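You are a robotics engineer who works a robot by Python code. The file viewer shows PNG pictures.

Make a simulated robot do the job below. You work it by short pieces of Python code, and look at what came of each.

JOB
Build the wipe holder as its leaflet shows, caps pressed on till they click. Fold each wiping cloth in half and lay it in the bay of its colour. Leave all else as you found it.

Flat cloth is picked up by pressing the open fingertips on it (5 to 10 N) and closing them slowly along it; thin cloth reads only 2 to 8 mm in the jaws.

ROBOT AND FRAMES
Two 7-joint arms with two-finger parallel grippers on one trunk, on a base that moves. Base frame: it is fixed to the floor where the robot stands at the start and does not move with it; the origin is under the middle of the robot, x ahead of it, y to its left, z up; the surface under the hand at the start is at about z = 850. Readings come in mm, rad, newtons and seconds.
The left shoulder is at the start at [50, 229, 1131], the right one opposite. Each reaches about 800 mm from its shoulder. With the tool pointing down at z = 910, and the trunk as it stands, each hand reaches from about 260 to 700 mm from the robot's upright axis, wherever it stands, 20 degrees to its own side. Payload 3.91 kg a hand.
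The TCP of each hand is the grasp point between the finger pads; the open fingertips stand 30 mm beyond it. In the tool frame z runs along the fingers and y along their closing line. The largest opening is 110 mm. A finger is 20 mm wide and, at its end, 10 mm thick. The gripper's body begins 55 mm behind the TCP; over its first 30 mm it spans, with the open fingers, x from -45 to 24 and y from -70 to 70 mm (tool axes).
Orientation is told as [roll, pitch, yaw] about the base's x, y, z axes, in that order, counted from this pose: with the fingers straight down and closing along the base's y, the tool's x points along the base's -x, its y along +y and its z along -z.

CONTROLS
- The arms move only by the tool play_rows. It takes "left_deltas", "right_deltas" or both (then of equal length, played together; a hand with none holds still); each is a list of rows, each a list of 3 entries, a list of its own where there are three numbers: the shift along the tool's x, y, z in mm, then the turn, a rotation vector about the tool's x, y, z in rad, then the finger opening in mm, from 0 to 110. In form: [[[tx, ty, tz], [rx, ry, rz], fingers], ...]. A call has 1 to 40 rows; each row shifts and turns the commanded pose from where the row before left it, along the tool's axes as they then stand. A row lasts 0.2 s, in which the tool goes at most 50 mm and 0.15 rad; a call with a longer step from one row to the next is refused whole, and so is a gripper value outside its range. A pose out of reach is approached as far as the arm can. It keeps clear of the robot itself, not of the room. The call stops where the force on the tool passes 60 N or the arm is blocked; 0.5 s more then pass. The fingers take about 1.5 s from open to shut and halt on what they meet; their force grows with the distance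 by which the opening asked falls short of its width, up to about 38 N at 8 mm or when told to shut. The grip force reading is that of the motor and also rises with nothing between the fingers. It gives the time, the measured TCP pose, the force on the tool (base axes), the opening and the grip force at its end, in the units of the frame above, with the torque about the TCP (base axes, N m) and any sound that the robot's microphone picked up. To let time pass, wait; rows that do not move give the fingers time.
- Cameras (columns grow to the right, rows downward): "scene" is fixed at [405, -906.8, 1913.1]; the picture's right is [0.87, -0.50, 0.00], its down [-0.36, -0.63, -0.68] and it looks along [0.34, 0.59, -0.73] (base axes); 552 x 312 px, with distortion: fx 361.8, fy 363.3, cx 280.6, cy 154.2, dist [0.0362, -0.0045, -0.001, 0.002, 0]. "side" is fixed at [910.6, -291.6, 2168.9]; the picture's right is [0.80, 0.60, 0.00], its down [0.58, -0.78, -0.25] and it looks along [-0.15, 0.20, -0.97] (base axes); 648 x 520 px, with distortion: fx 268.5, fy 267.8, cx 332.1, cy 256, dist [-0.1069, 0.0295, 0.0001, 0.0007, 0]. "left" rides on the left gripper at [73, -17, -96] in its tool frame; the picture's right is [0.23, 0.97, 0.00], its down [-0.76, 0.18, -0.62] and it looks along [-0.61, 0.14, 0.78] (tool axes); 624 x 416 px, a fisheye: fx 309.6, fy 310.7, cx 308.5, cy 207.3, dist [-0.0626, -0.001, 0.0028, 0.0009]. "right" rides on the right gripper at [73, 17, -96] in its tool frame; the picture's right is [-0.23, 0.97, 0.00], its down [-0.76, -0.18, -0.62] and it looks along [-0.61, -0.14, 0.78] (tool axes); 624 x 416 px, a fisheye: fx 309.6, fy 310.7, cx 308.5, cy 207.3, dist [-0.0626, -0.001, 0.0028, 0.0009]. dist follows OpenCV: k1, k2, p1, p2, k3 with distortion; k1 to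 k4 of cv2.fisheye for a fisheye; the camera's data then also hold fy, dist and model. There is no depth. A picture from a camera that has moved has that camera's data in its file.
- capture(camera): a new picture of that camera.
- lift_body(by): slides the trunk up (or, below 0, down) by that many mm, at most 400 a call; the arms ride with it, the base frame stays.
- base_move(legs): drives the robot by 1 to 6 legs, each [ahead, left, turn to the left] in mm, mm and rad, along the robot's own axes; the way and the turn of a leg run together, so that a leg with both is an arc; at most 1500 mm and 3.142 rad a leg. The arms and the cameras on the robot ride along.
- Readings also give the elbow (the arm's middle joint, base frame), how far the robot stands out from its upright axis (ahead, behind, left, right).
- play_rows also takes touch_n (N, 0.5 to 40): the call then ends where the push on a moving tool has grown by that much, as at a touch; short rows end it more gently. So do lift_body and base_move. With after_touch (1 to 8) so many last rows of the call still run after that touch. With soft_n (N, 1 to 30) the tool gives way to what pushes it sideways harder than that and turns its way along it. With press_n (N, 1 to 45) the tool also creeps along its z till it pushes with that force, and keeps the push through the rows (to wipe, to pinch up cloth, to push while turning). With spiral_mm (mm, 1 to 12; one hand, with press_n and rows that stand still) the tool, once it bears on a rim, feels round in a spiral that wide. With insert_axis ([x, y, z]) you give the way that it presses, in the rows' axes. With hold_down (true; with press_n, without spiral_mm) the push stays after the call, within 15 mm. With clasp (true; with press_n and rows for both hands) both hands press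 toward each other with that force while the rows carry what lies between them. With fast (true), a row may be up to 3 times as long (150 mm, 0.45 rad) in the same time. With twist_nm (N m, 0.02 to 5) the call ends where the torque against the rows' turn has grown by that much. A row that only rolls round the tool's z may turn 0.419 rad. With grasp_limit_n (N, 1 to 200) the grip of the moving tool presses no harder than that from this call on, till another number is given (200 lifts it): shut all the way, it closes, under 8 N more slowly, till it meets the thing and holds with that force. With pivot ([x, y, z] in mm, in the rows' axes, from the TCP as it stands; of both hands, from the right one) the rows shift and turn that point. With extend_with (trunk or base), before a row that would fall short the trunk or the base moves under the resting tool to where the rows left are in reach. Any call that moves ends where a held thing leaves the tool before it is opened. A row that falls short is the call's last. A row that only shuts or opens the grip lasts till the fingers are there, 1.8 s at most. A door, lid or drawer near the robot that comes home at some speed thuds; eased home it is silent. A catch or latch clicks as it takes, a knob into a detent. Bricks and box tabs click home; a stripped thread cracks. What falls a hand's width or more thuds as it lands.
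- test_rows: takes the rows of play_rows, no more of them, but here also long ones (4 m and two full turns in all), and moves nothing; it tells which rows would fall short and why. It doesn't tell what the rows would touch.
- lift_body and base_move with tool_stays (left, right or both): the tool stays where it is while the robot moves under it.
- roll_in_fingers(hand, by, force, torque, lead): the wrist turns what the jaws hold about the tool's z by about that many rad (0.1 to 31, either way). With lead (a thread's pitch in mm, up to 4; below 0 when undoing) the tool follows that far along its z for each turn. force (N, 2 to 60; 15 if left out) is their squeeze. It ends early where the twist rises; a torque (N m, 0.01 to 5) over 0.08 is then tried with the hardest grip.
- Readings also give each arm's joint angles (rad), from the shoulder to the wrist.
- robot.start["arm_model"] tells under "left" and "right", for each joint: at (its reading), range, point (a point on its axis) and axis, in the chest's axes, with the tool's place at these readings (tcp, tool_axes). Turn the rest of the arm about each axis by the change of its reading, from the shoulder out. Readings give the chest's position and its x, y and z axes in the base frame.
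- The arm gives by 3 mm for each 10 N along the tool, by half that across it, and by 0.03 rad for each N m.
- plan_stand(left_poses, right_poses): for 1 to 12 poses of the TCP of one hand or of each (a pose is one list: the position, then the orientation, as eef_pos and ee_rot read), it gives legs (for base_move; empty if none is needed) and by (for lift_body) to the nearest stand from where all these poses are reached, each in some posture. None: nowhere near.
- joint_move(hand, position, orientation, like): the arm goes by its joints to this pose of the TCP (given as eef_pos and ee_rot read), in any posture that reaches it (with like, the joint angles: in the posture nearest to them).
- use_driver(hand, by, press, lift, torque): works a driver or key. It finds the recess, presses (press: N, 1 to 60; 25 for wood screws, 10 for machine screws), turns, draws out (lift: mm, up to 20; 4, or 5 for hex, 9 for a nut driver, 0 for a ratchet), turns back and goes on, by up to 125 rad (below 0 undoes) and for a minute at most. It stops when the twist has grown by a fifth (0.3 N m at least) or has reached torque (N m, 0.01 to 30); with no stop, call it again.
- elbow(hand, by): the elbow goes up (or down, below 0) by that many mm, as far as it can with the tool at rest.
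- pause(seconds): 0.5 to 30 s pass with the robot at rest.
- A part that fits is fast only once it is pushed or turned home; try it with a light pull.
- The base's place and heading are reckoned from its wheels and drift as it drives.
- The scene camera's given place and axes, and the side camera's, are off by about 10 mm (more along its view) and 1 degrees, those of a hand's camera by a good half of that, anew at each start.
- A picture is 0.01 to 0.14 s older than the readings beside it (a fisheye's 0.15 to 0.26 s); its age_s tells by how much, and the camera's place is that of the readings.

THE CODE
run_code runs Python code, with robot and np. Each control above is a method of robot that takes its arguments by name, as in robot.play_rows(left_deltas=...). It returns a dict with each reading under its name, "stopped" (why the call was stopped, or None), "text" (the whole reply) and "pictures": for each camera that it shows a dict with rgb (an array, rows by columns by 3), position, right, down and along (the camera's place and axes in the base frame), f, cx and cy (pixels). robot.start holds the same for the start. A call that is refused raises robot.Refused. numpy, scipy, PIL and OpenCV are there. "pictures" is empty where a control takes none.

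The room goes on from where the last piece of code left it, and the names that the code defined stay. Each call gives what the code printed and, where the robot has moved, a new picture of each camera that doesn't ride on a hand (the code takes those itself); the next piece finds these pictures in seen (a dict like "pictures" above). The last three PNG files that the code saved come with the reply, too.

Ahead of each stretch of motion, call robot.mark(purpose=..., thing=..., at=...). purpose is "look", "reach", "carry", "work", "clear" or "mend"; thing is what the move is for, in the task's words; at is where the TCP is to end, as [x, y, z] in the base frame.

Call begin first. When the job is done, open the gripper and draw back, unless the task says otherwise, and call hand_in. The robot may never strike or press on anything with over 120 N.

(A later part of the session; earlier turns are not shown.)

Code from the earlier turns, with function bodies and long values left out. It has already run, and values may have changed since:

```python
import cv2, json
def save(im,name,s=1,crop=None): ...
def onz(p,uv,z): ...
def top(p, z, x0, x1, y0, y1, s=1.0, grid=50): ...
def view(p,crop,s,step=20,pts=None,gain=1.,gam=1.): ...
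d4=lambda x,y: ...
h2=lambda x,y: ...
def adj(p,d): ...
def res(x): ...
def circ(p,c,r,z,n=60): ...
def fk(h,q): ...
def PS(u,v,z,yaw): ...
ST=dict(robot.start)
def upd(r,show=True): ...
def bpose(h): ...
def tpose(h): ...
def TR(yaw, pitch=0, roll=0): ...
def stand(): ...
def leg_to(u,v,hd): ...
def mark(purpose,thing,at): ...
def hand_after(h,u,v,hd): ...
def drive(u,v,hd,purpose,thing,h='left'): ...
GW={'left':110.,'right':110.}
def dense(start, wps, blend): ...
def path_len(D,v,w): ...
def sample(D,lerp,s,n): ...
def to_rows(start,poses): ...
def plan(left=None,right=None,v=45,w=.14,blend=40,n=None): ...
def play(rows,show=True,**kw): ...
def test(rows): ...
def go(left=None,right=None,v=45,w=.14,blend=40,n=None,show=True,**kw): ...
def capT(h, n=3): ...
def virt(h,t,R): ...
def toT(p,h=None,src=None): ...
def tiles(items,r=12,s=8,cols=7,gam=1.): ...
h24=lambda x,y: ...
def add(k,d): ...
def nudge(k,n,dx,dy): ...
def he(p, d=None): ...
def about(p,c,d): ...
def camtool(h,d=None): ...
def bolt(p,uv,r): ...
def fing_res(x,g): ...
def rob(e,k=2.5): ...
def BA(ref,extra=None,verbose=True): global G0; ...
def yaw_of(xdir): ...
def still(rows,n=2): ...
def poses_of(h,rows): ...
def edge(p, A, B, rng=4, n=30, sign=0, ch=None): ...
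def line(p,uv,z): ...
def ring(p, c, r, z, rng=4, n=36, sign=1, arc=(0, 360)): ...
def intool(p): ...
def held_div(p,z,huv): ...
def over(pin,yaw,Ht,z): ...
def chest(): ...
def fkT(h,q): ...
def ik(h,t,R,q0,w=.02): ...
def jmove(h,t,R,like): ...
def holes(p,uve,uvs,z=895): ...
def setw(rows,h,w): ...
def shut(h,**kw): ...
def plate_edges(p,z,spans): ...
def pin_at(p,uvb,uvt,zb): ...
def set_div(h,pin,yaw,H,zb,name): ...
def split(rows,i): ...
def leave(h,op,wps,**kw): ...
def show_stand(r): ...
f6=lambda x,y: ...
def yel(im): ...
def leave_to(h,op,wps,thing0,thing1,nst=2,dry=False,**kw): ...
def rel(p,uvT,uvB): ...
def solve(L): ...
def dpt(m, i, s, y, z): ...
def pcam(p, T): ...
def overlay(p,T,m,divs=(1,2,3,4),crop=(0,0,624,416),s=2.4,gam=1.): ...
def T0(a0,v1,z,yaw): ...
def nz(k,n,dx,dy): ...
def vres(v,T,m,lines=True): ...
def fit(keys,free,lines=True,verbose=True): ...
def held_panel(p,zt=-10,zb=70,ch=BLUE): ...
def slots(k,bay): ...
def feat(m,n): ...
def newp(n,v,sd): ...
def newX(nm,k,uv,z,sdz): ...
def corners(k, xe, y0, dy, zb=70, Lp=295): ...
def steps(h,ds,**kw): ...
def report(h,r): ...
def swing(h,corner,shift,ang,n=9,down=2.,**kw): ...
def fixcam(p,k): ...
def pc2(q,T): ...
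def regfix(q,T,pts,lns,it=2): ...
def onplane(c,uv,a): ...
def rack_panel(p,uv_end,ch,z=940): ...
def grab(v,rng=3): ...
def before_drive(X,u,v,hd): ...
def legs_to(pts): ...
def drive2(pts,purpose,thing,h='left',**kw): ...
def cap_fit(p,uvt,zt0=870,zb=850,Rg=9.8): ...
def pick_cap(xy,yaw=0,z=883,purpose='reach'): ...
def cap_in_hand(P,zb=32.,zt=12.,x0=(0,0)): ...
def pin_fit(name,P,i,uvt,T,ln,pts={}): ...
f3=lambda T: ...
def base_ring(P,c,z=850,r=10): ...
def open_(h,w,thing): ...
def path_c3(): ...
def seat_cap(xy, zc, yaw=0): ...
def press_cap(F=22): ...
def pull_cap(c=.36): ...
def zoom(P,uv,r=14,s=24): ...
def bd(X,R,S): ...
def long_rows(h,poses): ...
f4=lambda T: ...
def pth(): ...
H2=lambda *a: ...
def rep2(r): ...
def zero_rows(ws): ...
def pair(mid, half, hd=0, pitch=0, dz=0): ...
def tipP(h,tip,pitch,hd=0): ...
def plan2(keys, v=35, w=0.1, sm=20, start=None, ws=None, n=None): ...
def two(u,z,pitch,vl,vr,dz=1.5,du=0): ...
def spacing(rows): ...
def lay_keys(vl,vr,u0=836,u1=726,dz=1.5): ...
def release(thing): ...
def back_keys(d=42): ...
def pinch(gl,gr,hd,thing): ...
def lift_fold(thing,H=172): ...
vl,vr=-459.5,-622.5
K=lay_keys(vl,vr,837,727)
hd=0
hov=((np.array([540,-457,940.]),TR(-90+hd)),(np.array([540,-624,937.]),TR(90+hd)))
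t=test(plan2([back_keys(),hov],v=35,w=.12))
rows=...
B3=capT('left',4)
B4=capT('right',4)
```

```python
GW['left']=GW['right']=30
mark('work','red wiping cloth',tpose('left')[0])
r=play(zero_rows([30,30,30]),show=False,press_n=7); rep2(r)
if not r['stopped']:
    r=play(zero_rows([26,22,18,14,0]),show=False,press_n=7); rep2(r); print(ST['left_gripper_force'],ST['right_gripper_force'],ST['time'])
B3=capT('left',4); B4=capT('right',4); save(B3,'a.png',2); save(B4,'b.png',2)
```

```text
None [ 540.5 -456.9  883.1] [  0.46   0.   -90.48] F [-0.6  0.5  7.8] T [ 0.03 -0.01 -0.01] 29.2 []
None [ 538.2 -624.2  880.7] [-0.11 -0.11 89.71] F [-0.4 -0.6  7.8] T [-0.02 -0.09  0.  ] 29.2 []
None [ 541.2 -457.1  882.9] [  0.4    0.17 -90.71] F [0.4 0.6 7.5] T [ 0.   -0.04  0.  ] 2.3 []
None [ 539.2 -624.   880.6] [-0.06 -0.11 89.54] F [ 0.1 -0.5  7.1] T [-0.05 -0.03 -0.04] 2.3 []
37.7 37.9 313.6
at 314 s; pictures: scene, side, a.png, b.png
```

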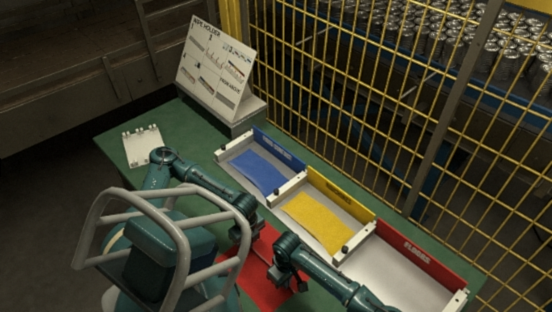

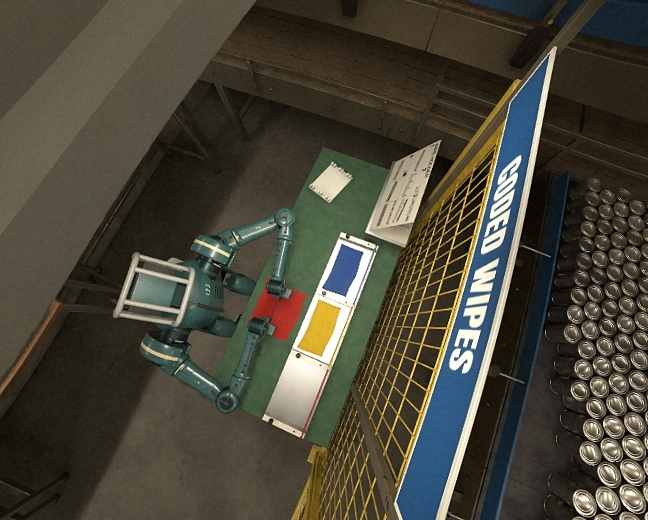

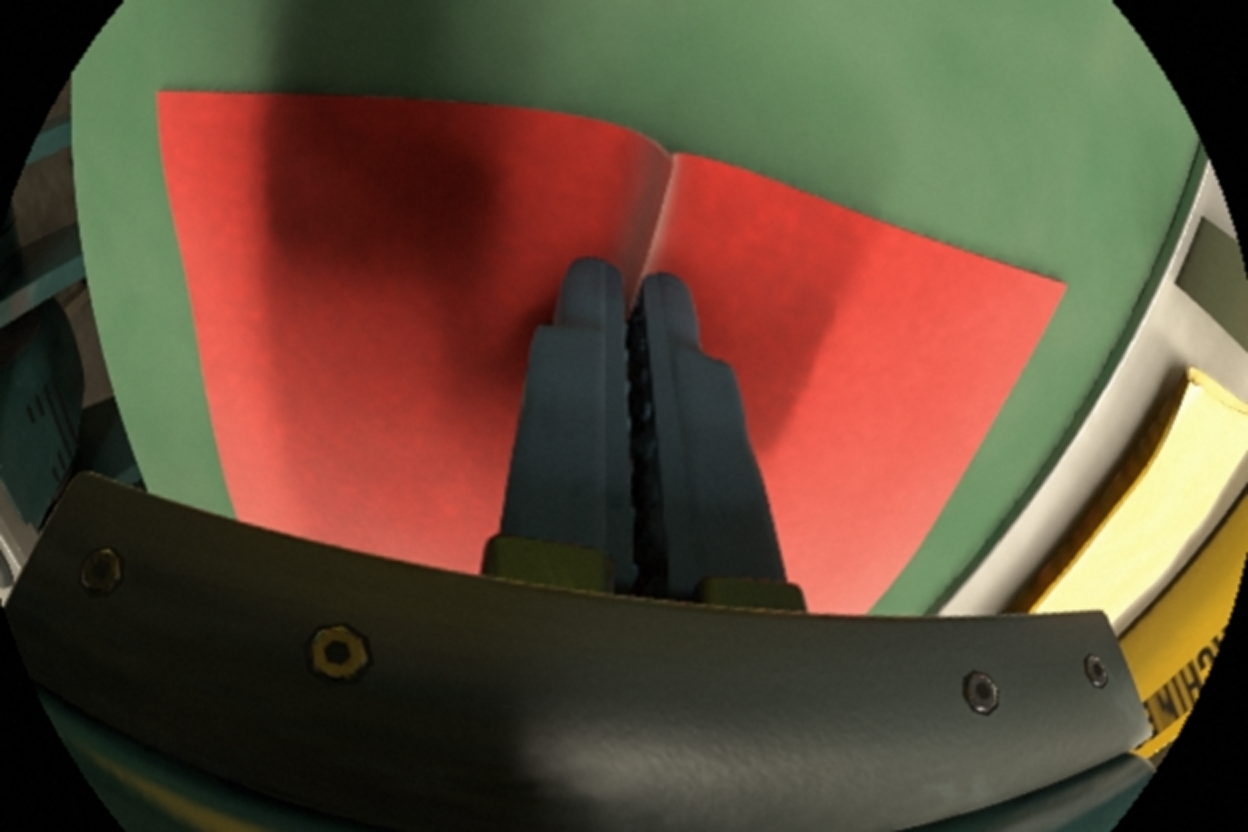

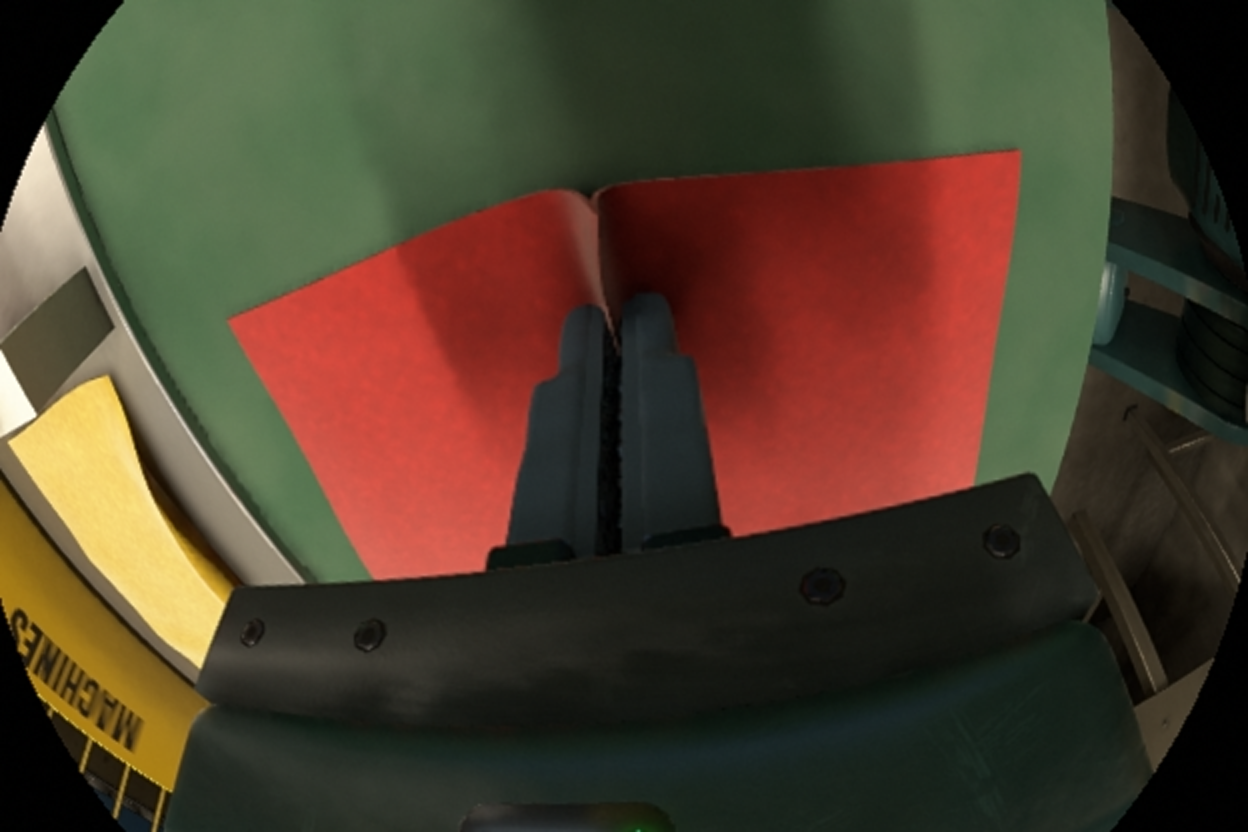

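```python
vl,vr=-767,-930
k3=[two(600,1024,8,-700,-700-163.5),two(680,1024,18,vl,vr),two(800,1014,32,vl,vr),two(837,992,37,vl,vr)]
up=tuple((tpose(h)[0]+[0,0,172],tpose(h)[1]) for h in('left','right'))
t=test(plan2([up]+k3+lay_keys(vl,vr,837,727),v=48,w=.14))
if 'every row is in reach' in t['text']:
    r=lift_fold('red wiping cloth')
    if not r['stopped'] and min(ST['left_width'],ST['right_width'])>1.2:
        rows=plan2(k3,v=36,w=.1); print(*spacing(rows)); t=test(rows)
        if 'every row is in reach' in t['text']:
            mark('carry','red wiping cloth',k3[-1][0][0]); r=play(still(rows,3),show=False); rep2(r)
    B5=capT('left',4); B6=capT('right',4); save(B5,'a.png',2); save(B6,'b.png',2)
```

```text
test 19 rows: every row is in reach
test 12 rows: every row is in reach
None [ 541.3 -457.7 1052.6] [  0.23   0.11 -90.26] F [ 0.1 -0.4 -0.1] T [ 0.05  0.02 -0.01] 2.3 []
None [ 538.6 -622.4 1049.8] [ 0.17  0.   89.48] F [0.  0.2 0.1] T [-0.03 -0.01  0.  ] 2.3 []
[164.8 164.6 164.4 164.2 164.  163.9 163.7 163.5 163.3 163.2 163.1 163.  163.  163.  163.  163. ] [[ 544. -556. 1021.]
 [ 552. -589. 1022.]
 [ 560. -622. 1022.]
 [ 568. -655. 1022.]
 [ 577. -687. 1023.]
 [ 585. -720. 1023.]
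 [ 593. -753. 1024.]
 [ 606. -783. 1024.]
 [ 630. -807. 1024.]
 [ 657. -829. 1024.]
 [ 686. -845. 1023.]
 [ 720. -848. 1020.]
 [ 756. -848. 1017.]
 [ 790. -849. 1013.]
 [ 822. -849. 1000.]
 [ 837. -849.  992.]]
test 16 rows: every row is in reach
None [ 818.  -768.2 1018. ] [ 37.01  -0.17 -90.26] F [-0.   0.4 -0.2] T [-0.06  0.01 -0.05] 2.1 []
None [ 821.  -928.8 1014.5] [-36.78   0.06  90.4 ] F [0.2 0.3 0. ] T [-0.02  0.07 -0.02] 2.3 []
at 321 s; pictures: scene, side, a.png, b.png
```

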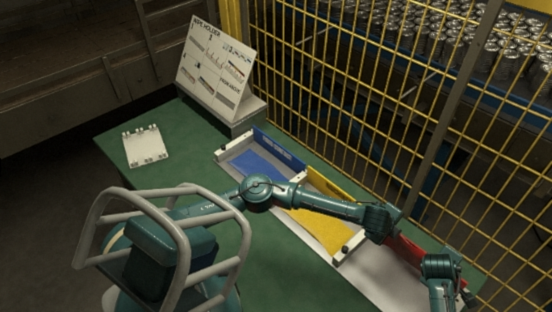

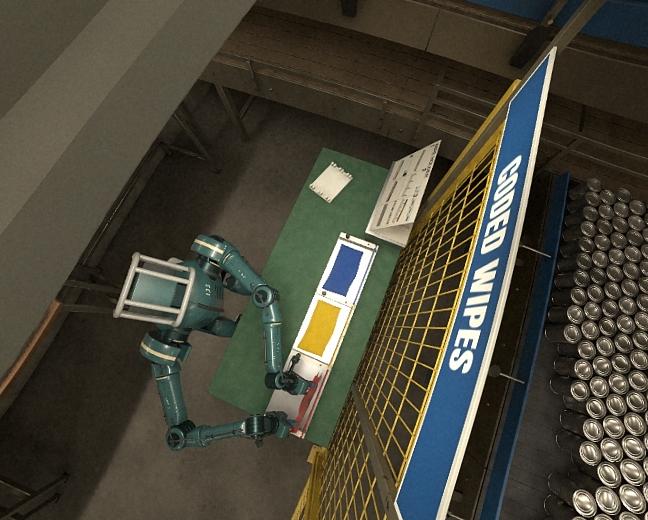

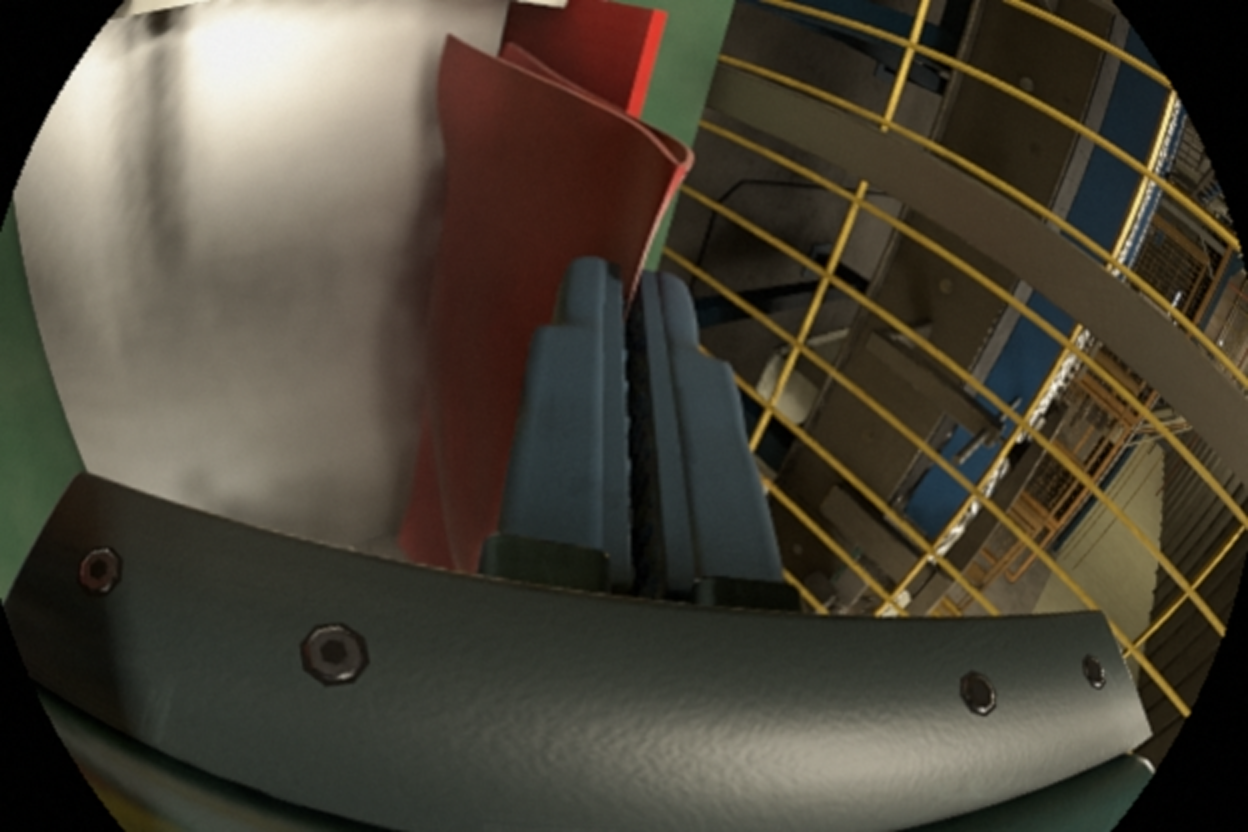

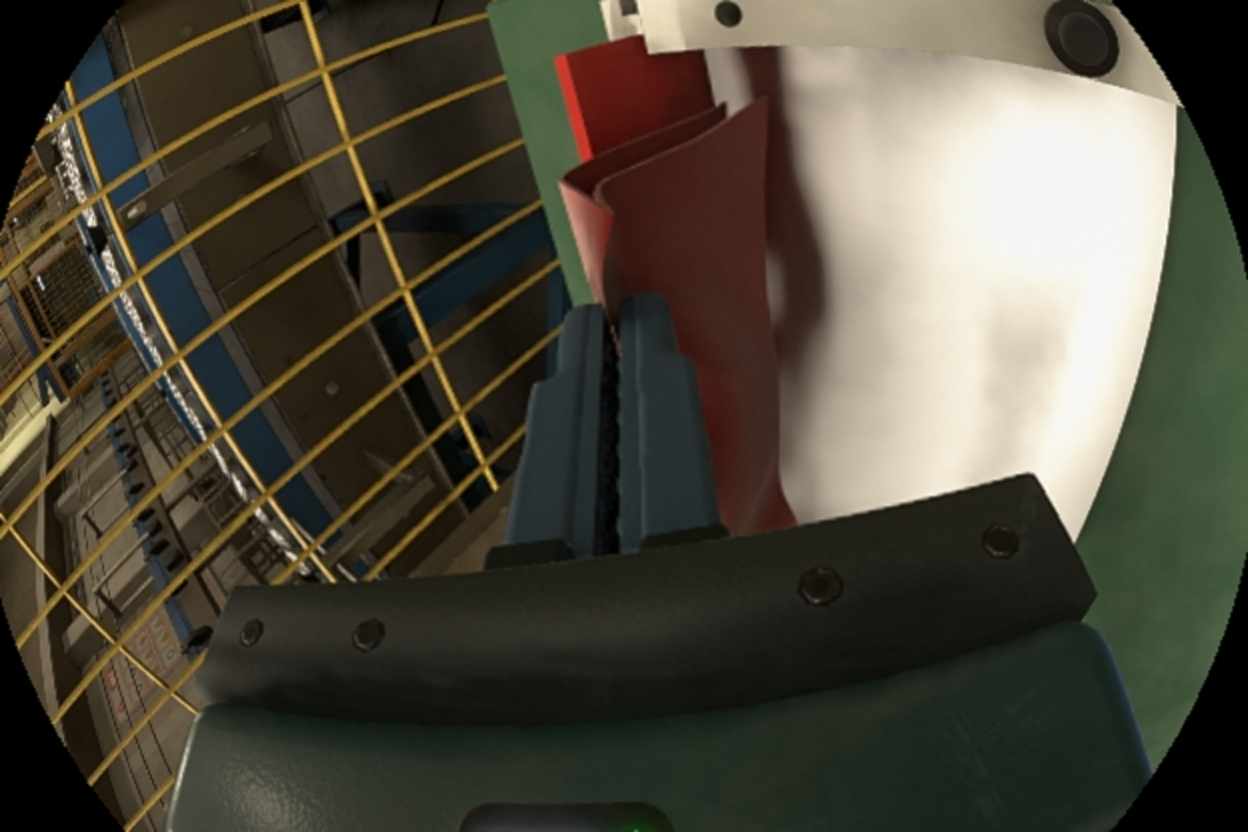

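```python
z=883
print('L corners',onz(he(B5),H2((448,33),(508,43)),z).round(1),'R corners',onz(he(B6),H2((767,95),(725,101)),z).round(1))
print('div3',onz(he(B5),H2((565,7),(105,22)),900).round(1),'panel foot',onz(he(B5),H2((503,30)),855).round(1),'front',onz(he(B5),H2((30,300)),855).round(1))
print('div4',onz(he(B6),H2((648,53),(900,53),(1175,103)),900).round(1),'panel foot',onz(he(B6),H2((708,75)),855).round(1),'front',onz(he(B6),H2((1165,250)),855).round(1))
```

```text
L corners [[ 839.2 -726.7  883. ]
 [ 862.  -729.2  883. ]] R corners [[ 844.7 -962.8  883. ]
 [ 862.1 -960.6  883. ]]
div3 [[ 870.1 -712.7  900. ]
 [ 729.1 -711.4  900. ]] panel foot [[ 873.9 -726.8  855. ]] front [[ 681.2 -804.3  855. ]]
div4 [[ 879.3 -984.   900. ]
 [ 790.5 -981.7  900. ]
 [ 703.3 -982.6  900. ]] panel foot [[ 883.4 -966.8  855. ]] front [[ 690.4 -921.   855. ]]
at 321 s; pictures: none, as the robot has not moved
```

```python
vl,vr=-770.3,-932.3
K=[two(u,z,p,vl,vr,1.5,du) for u,z,p,du in((836,972,38,-3),(819,958,39,-4),(803,948,40,-4),(783,932,41,-4),(752,903,43,-4),(727,875,45,-4))]
rows=plan2(K,v=14,w=.1,sm=5); t=test(rows)
if 'every row is in reach' in t['text']:
    mark('work','red wiping cloth',K[-1][0][0]); r=play(still(rows,1),show=False); rep2(r)
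    B7=capT('left',4); B8=capT('right',4); save(B7,'a.png',2); save(B8,'b.png',2)
```

```text
test 14 rows: every row is in reach
None [ 701.4 -770.4  898.3] [ 44.69   0.11 -90.03] F [ 0.3  0.4 -0.3] T [-0.04  0.03 -0.05] 2.1 []
None [ 710.3 -931.4  895. ] [-45.09  -0.29  89.88] F [0.1 0.3 0.1] T [-0.03  0.06 -0.01] 2.3 []
at 325 s; pictures: scene, side, a.png, b.png
```

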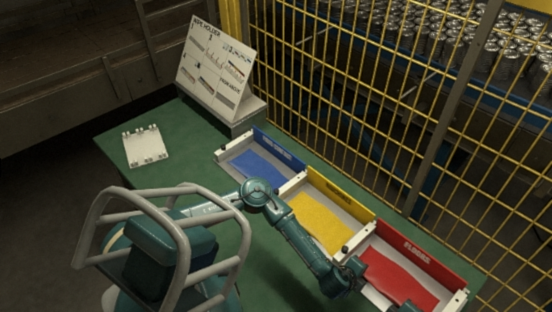

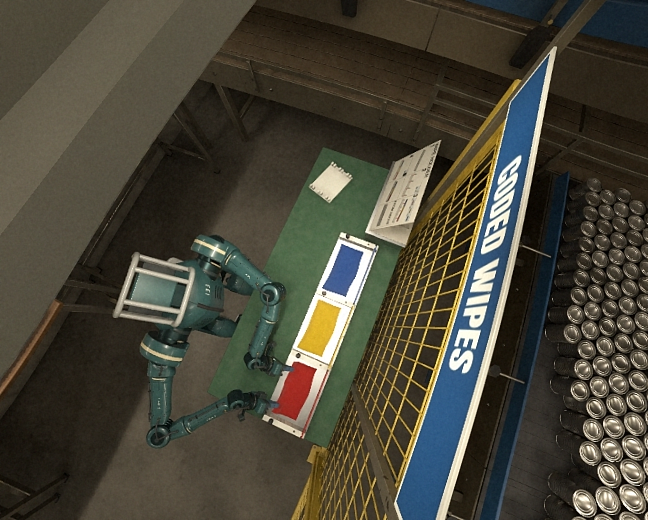

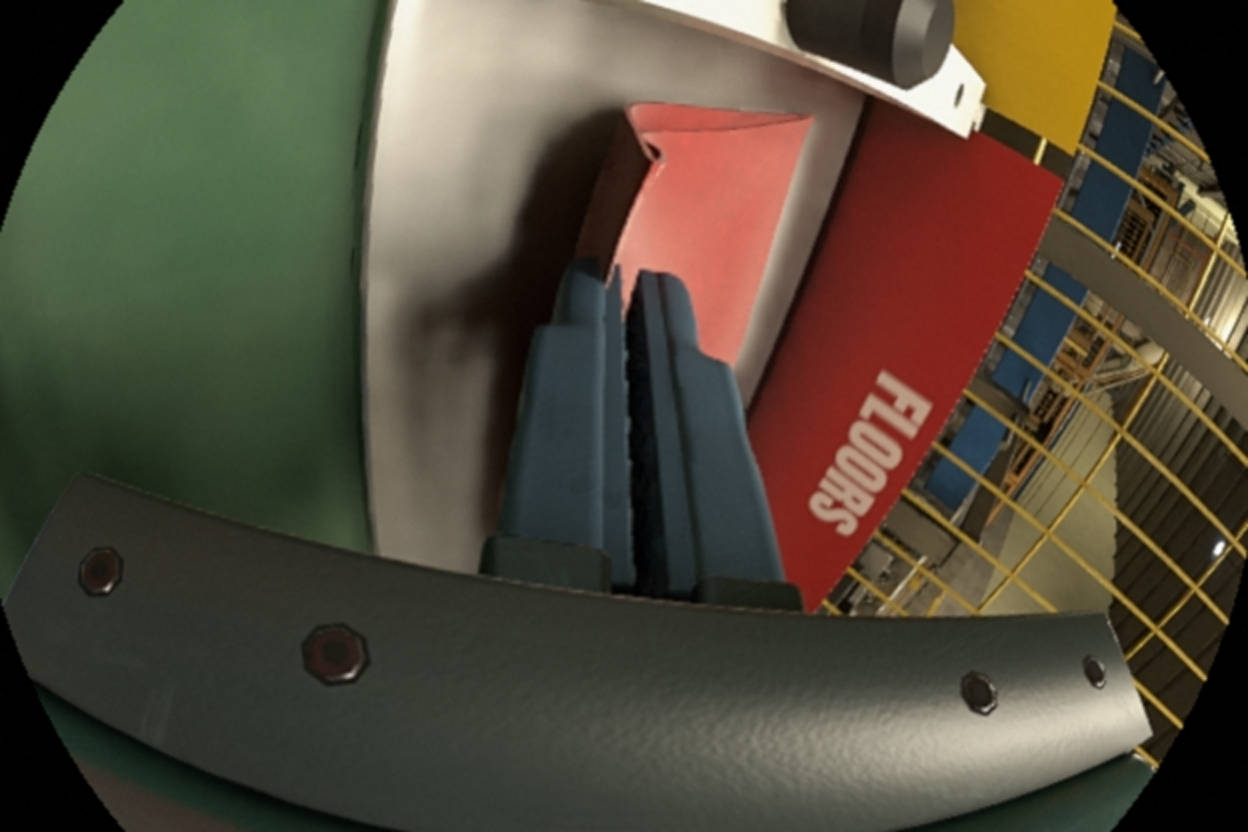

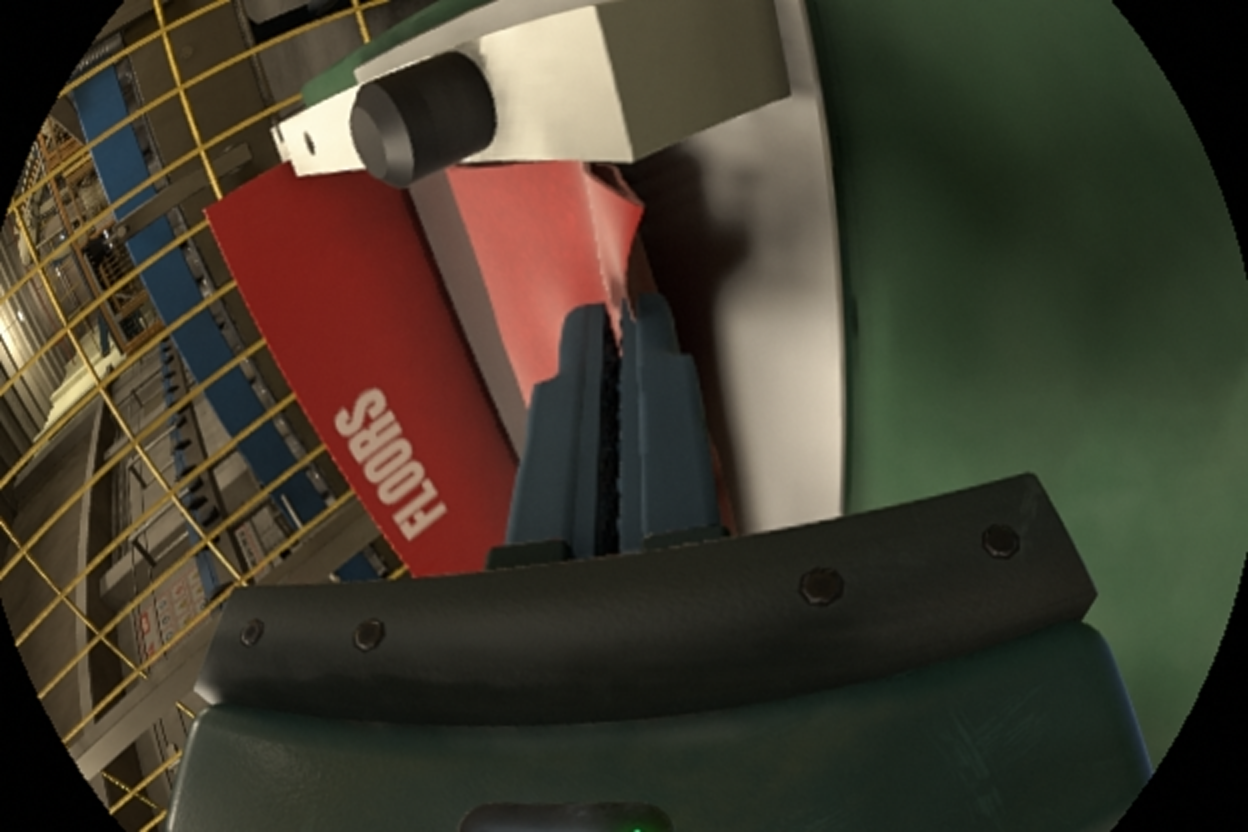

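```python
B7=capT('left',3); B8=capT('right',3)
for h in('left','right'): print(h,tpose(h)[0].round(1),ST[h+'_width'],ST[h+'_gripper_force'],GW[h])
print(ST['time'],stand())
save(np.hstack([view(B7,(230,30,430,230),3,gam=.7),view(B8,(200,50,400,250),3,gam=.7)]),'a.png')
d=robot.capture(camera='side')['pictures']['side']; s=robot.capture(camera='scene')['pictures']['scene']
save(np.hstack([view(d,(255,345,340,445),7,step=0),view(s,(335,212,475,312),7,step=0)]),'b.png')
```

```text
left [ 701.4 -770.4  898.3] 2.1 38.2 0.0
right [ 710.3 -931.4  895. ] 2.3 38.4 0.0
325.2 (array([ 208.6, -632. , 1135. ]), -0.07)
at 325 s; pictures: a.png, b.png
```

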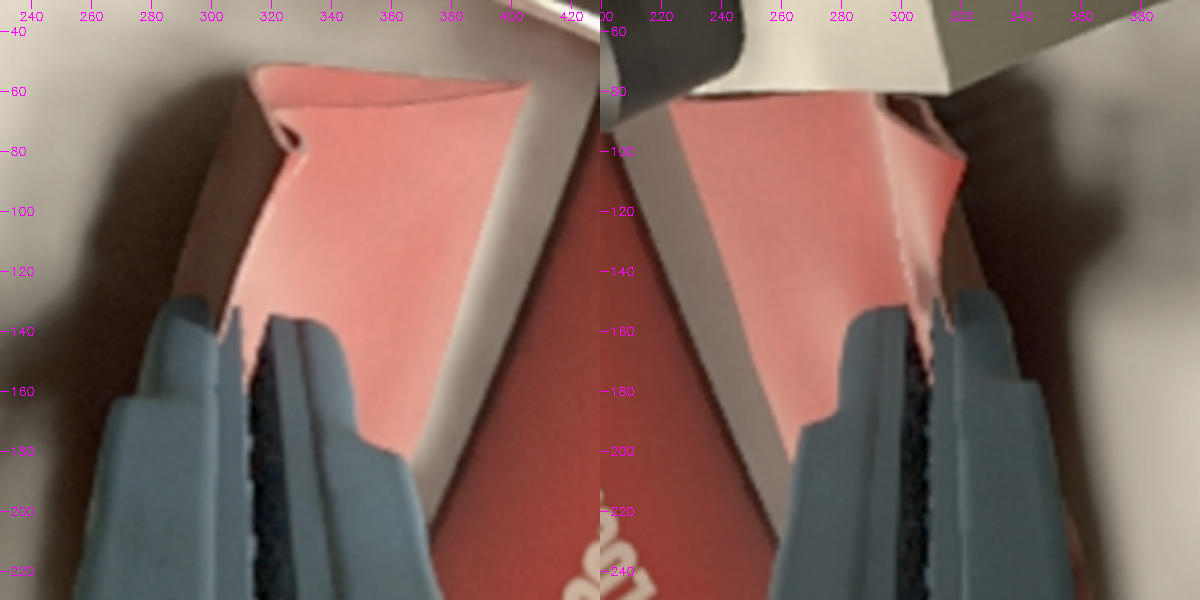

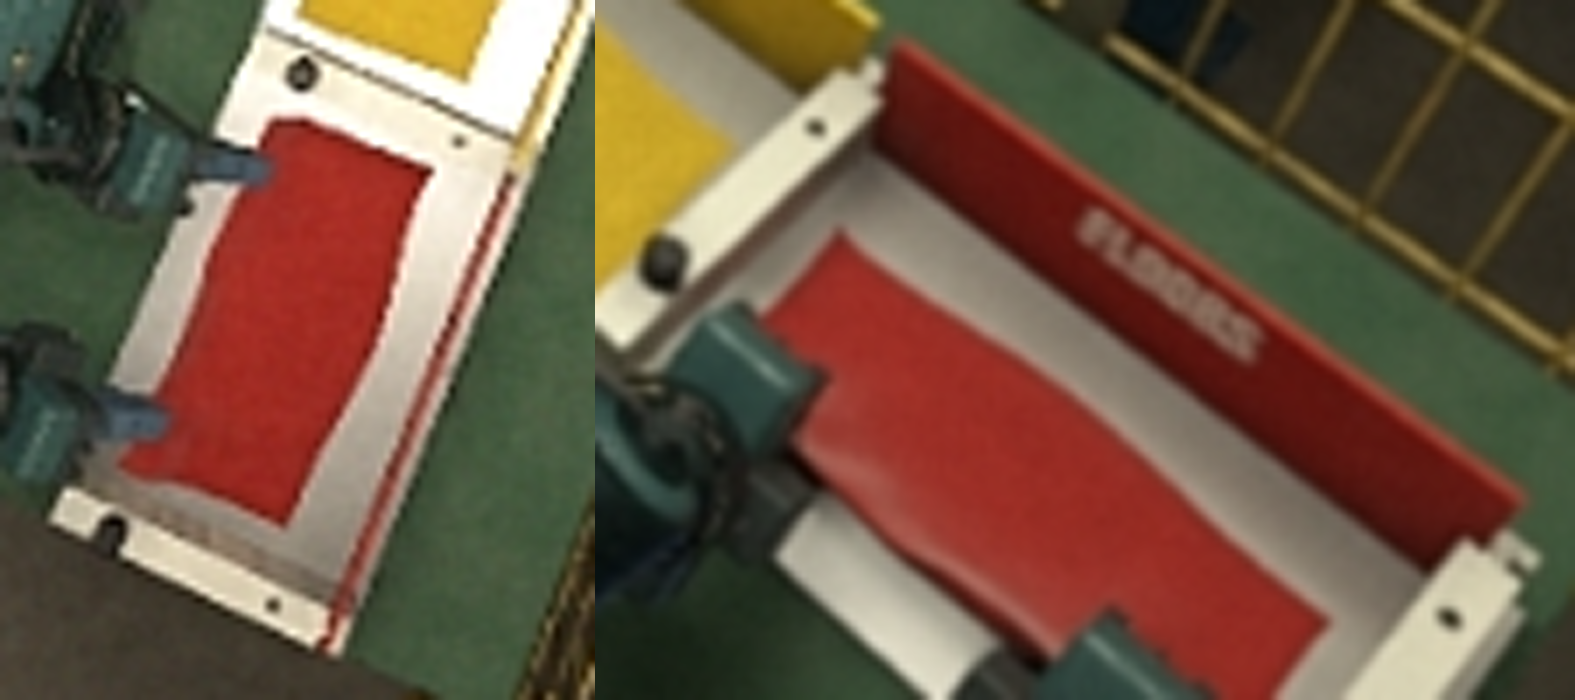

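```python
release('red wiping cloth')
B9=capT('left',4); B10=capT('right',4)
save(np.hstack([view(B9,(230,30,430,230),3,gam=.7),view(B10,(200,50,400,250),3,gam=.7)]),'a.png')
```

```text
None [ 701.8 -770.1  898.2] [ 45.09   0.11 -89.97] F [-0.2  0.4  0. ] T [-0.04 -0.03 -0.06] 16.1 []
None [ 710.2 -931.4  894.3] [-45.21  -0.06  89.88] F [-0.   0.3  0.1] T [-0.03  0.01 -0.01] 16.1 []
at 326 s; pictures: scene, side, a.png
```

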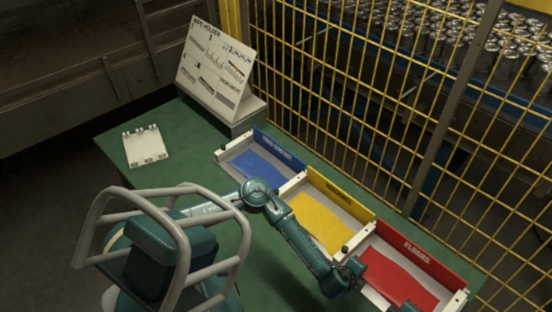

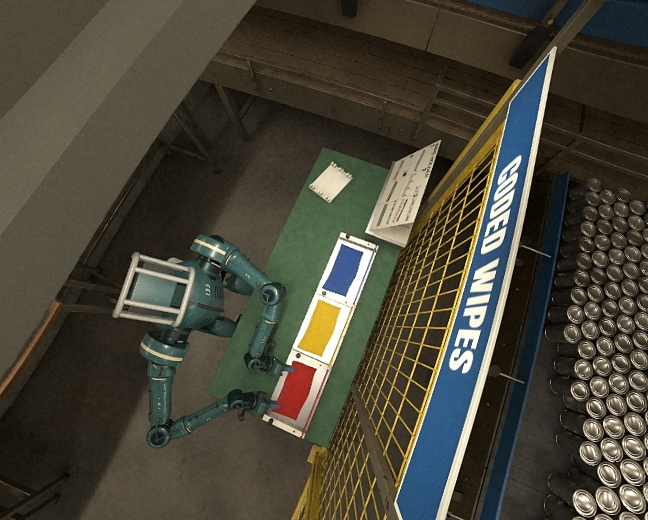

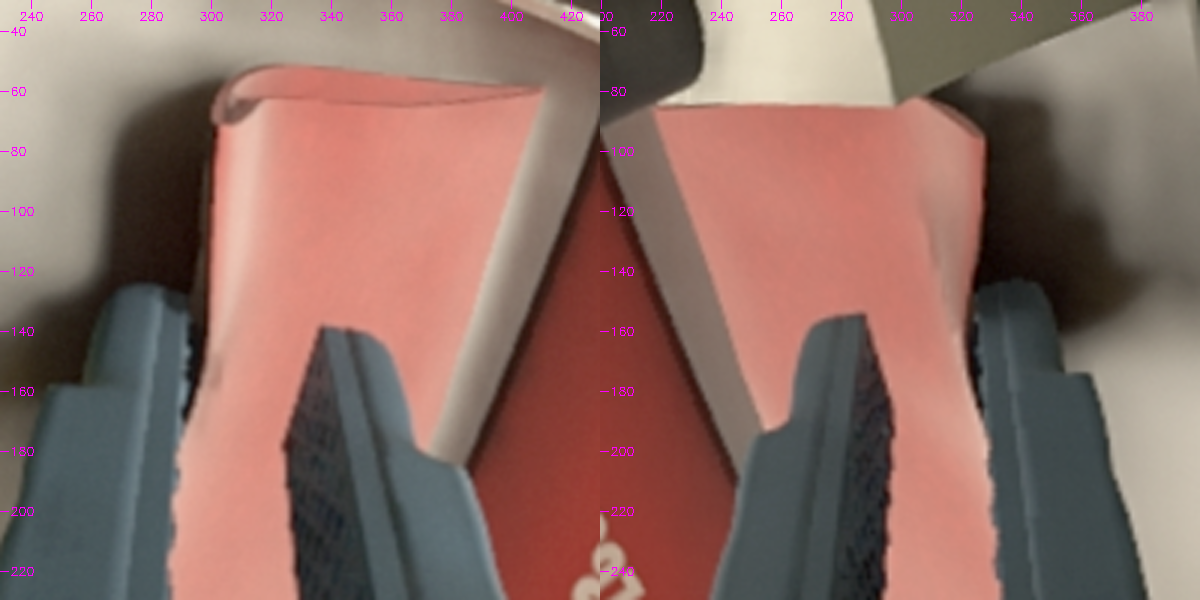

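```python
fin=((np.array([585,-750,1025.]),TR(-90,25)),(np.array([590,-945,1022.]),TR(90,25)))
rows=plan2([back_keys(15),back_keys(42),fin],v=26,w=.12,sm=8,ws=[16,18,60]); t=test(rows)
if 'every row is in reach' in t['text']:
    mark('clear','red wiping cloth',fin[0][0]); r=play(still(rows,2),show=False); rep2(r)
    FL=capT('left',4); FR=capT('right',4); save(FL,'a.png',2); save(FR,'b.png',2)
    d=robot.capture(camera='side')['pictures']['side']; s=robot.capture(camera='scene')['pictures']['scene']
    save(np.hstack([view(d,(245,140,400,450),3,step=0),cv2.resize(view(s,(195,110,485,312),4,step=0),(1335,930),interpolation=cv2.INTER_CUBIC)]),'c.png')
```

```text
test 8 rows: every row is in reach
None [ 585.2 -749.4 1025.4] [ 24.92  -0.11 -90.2 ] F [-0.1  0.2  0.2] T [-0.04 -0.02 -0.02] 59.6 []
None [ 589.8 -945.6 1022.3] [-25.1   -0.17  90.11] F [ 0.3  0.  -0.2] T [-0.01  0.01  0.  ] 59.8 []
at 328 s; pictures: scene, side, a.png, b.png, c.png
```

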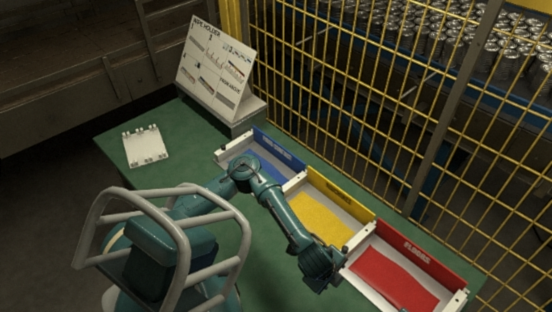

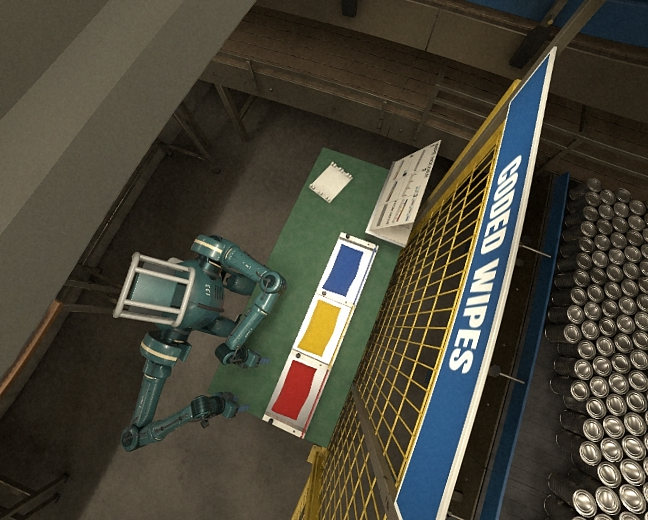

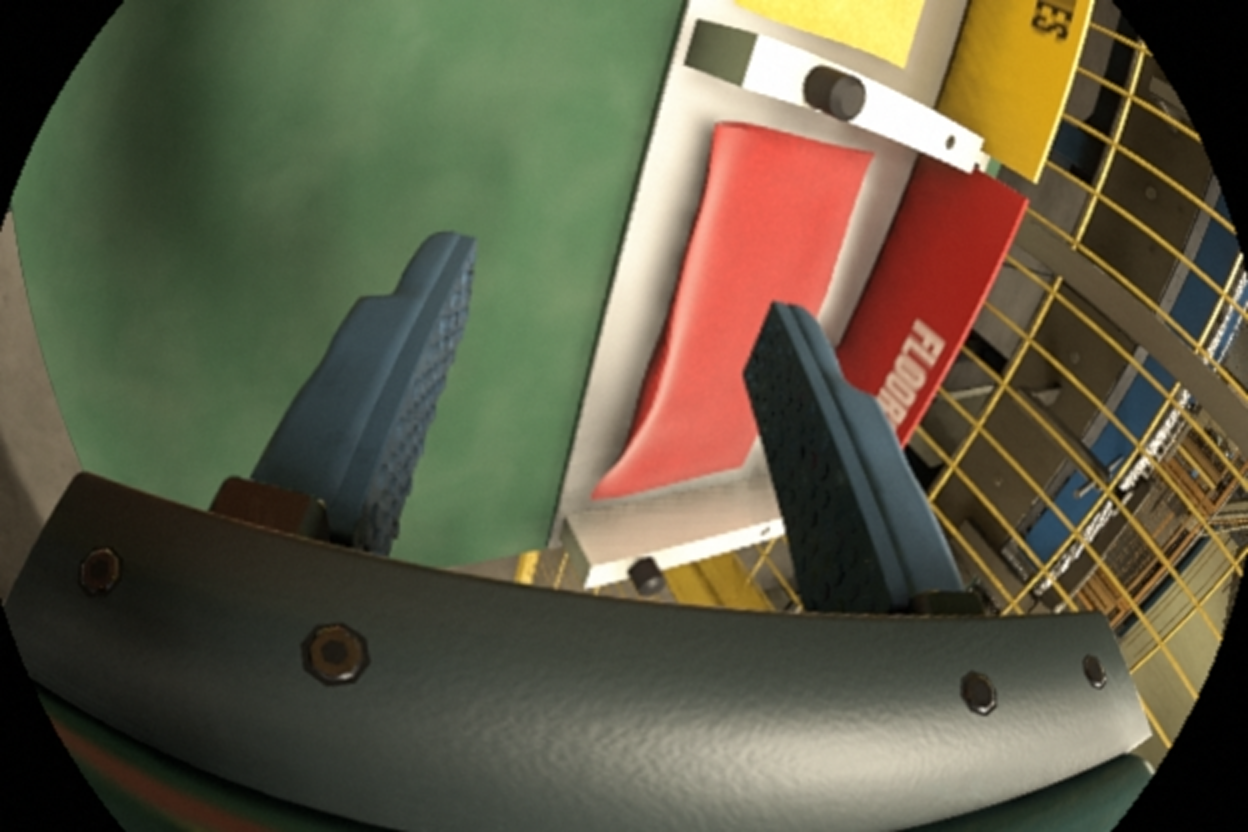

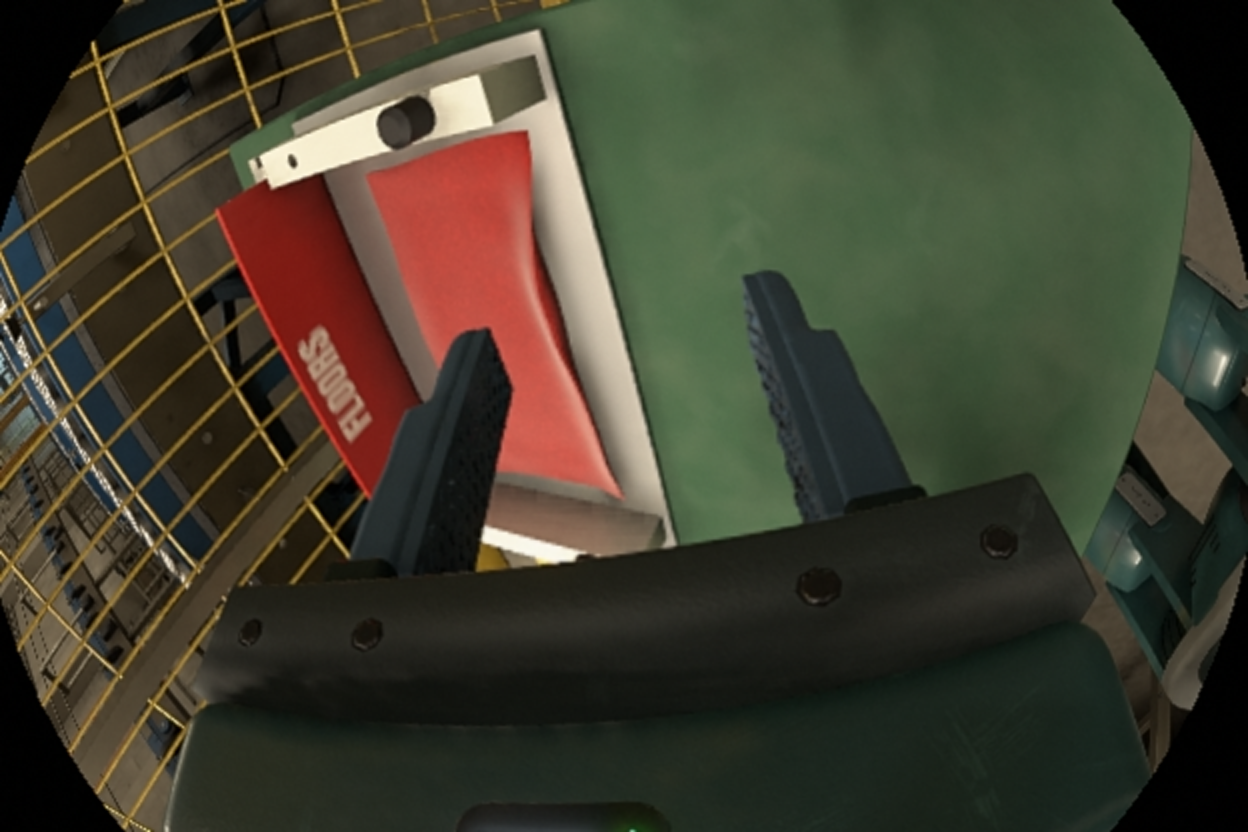

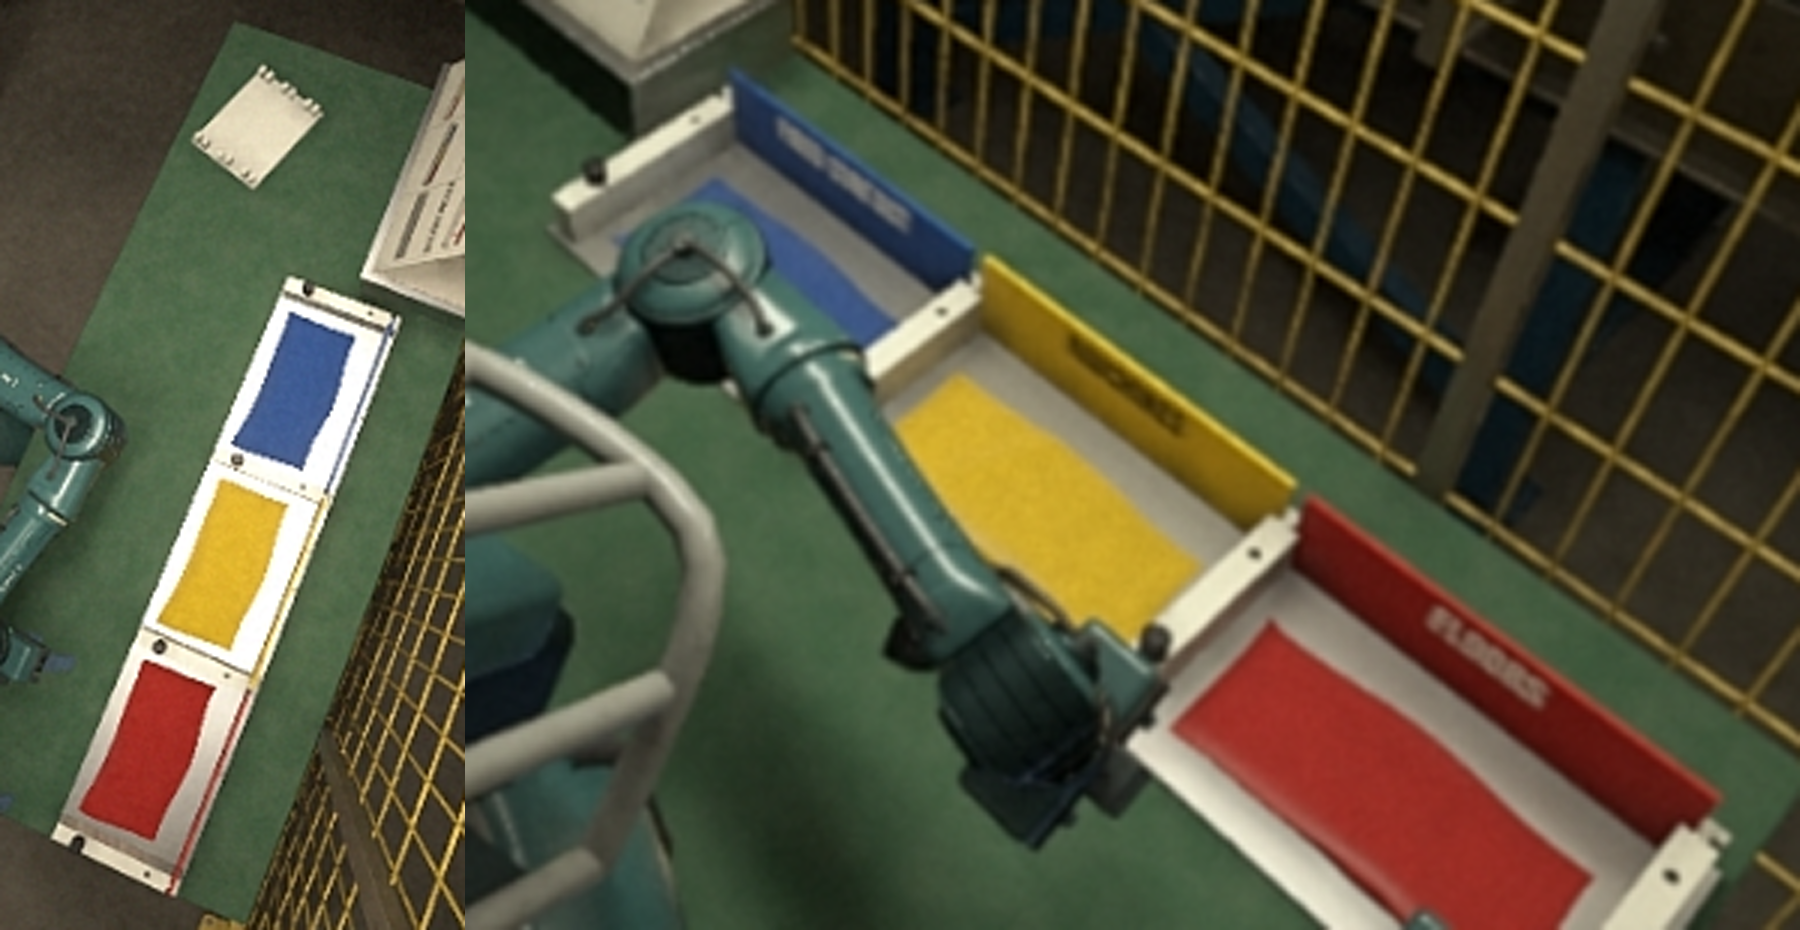

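```python
save(np.hstack([top(he(FL),857,650,910,-1030,-660,2.2),top(he(FR),854,650,910,-1030,-660,2.2)]),'a.png')
d0=robot.start['pictures']['side']; s0=robot.start['pictures']['scene']
save(np.hstack([view(d0,(200,130,450,460),3,step=0),view(d,(200,130,450,460),3,step=0)]),'b.png')
print(ST['time'])
```

```text
328.1
at 328 s; pictures: a.png, b.png
```

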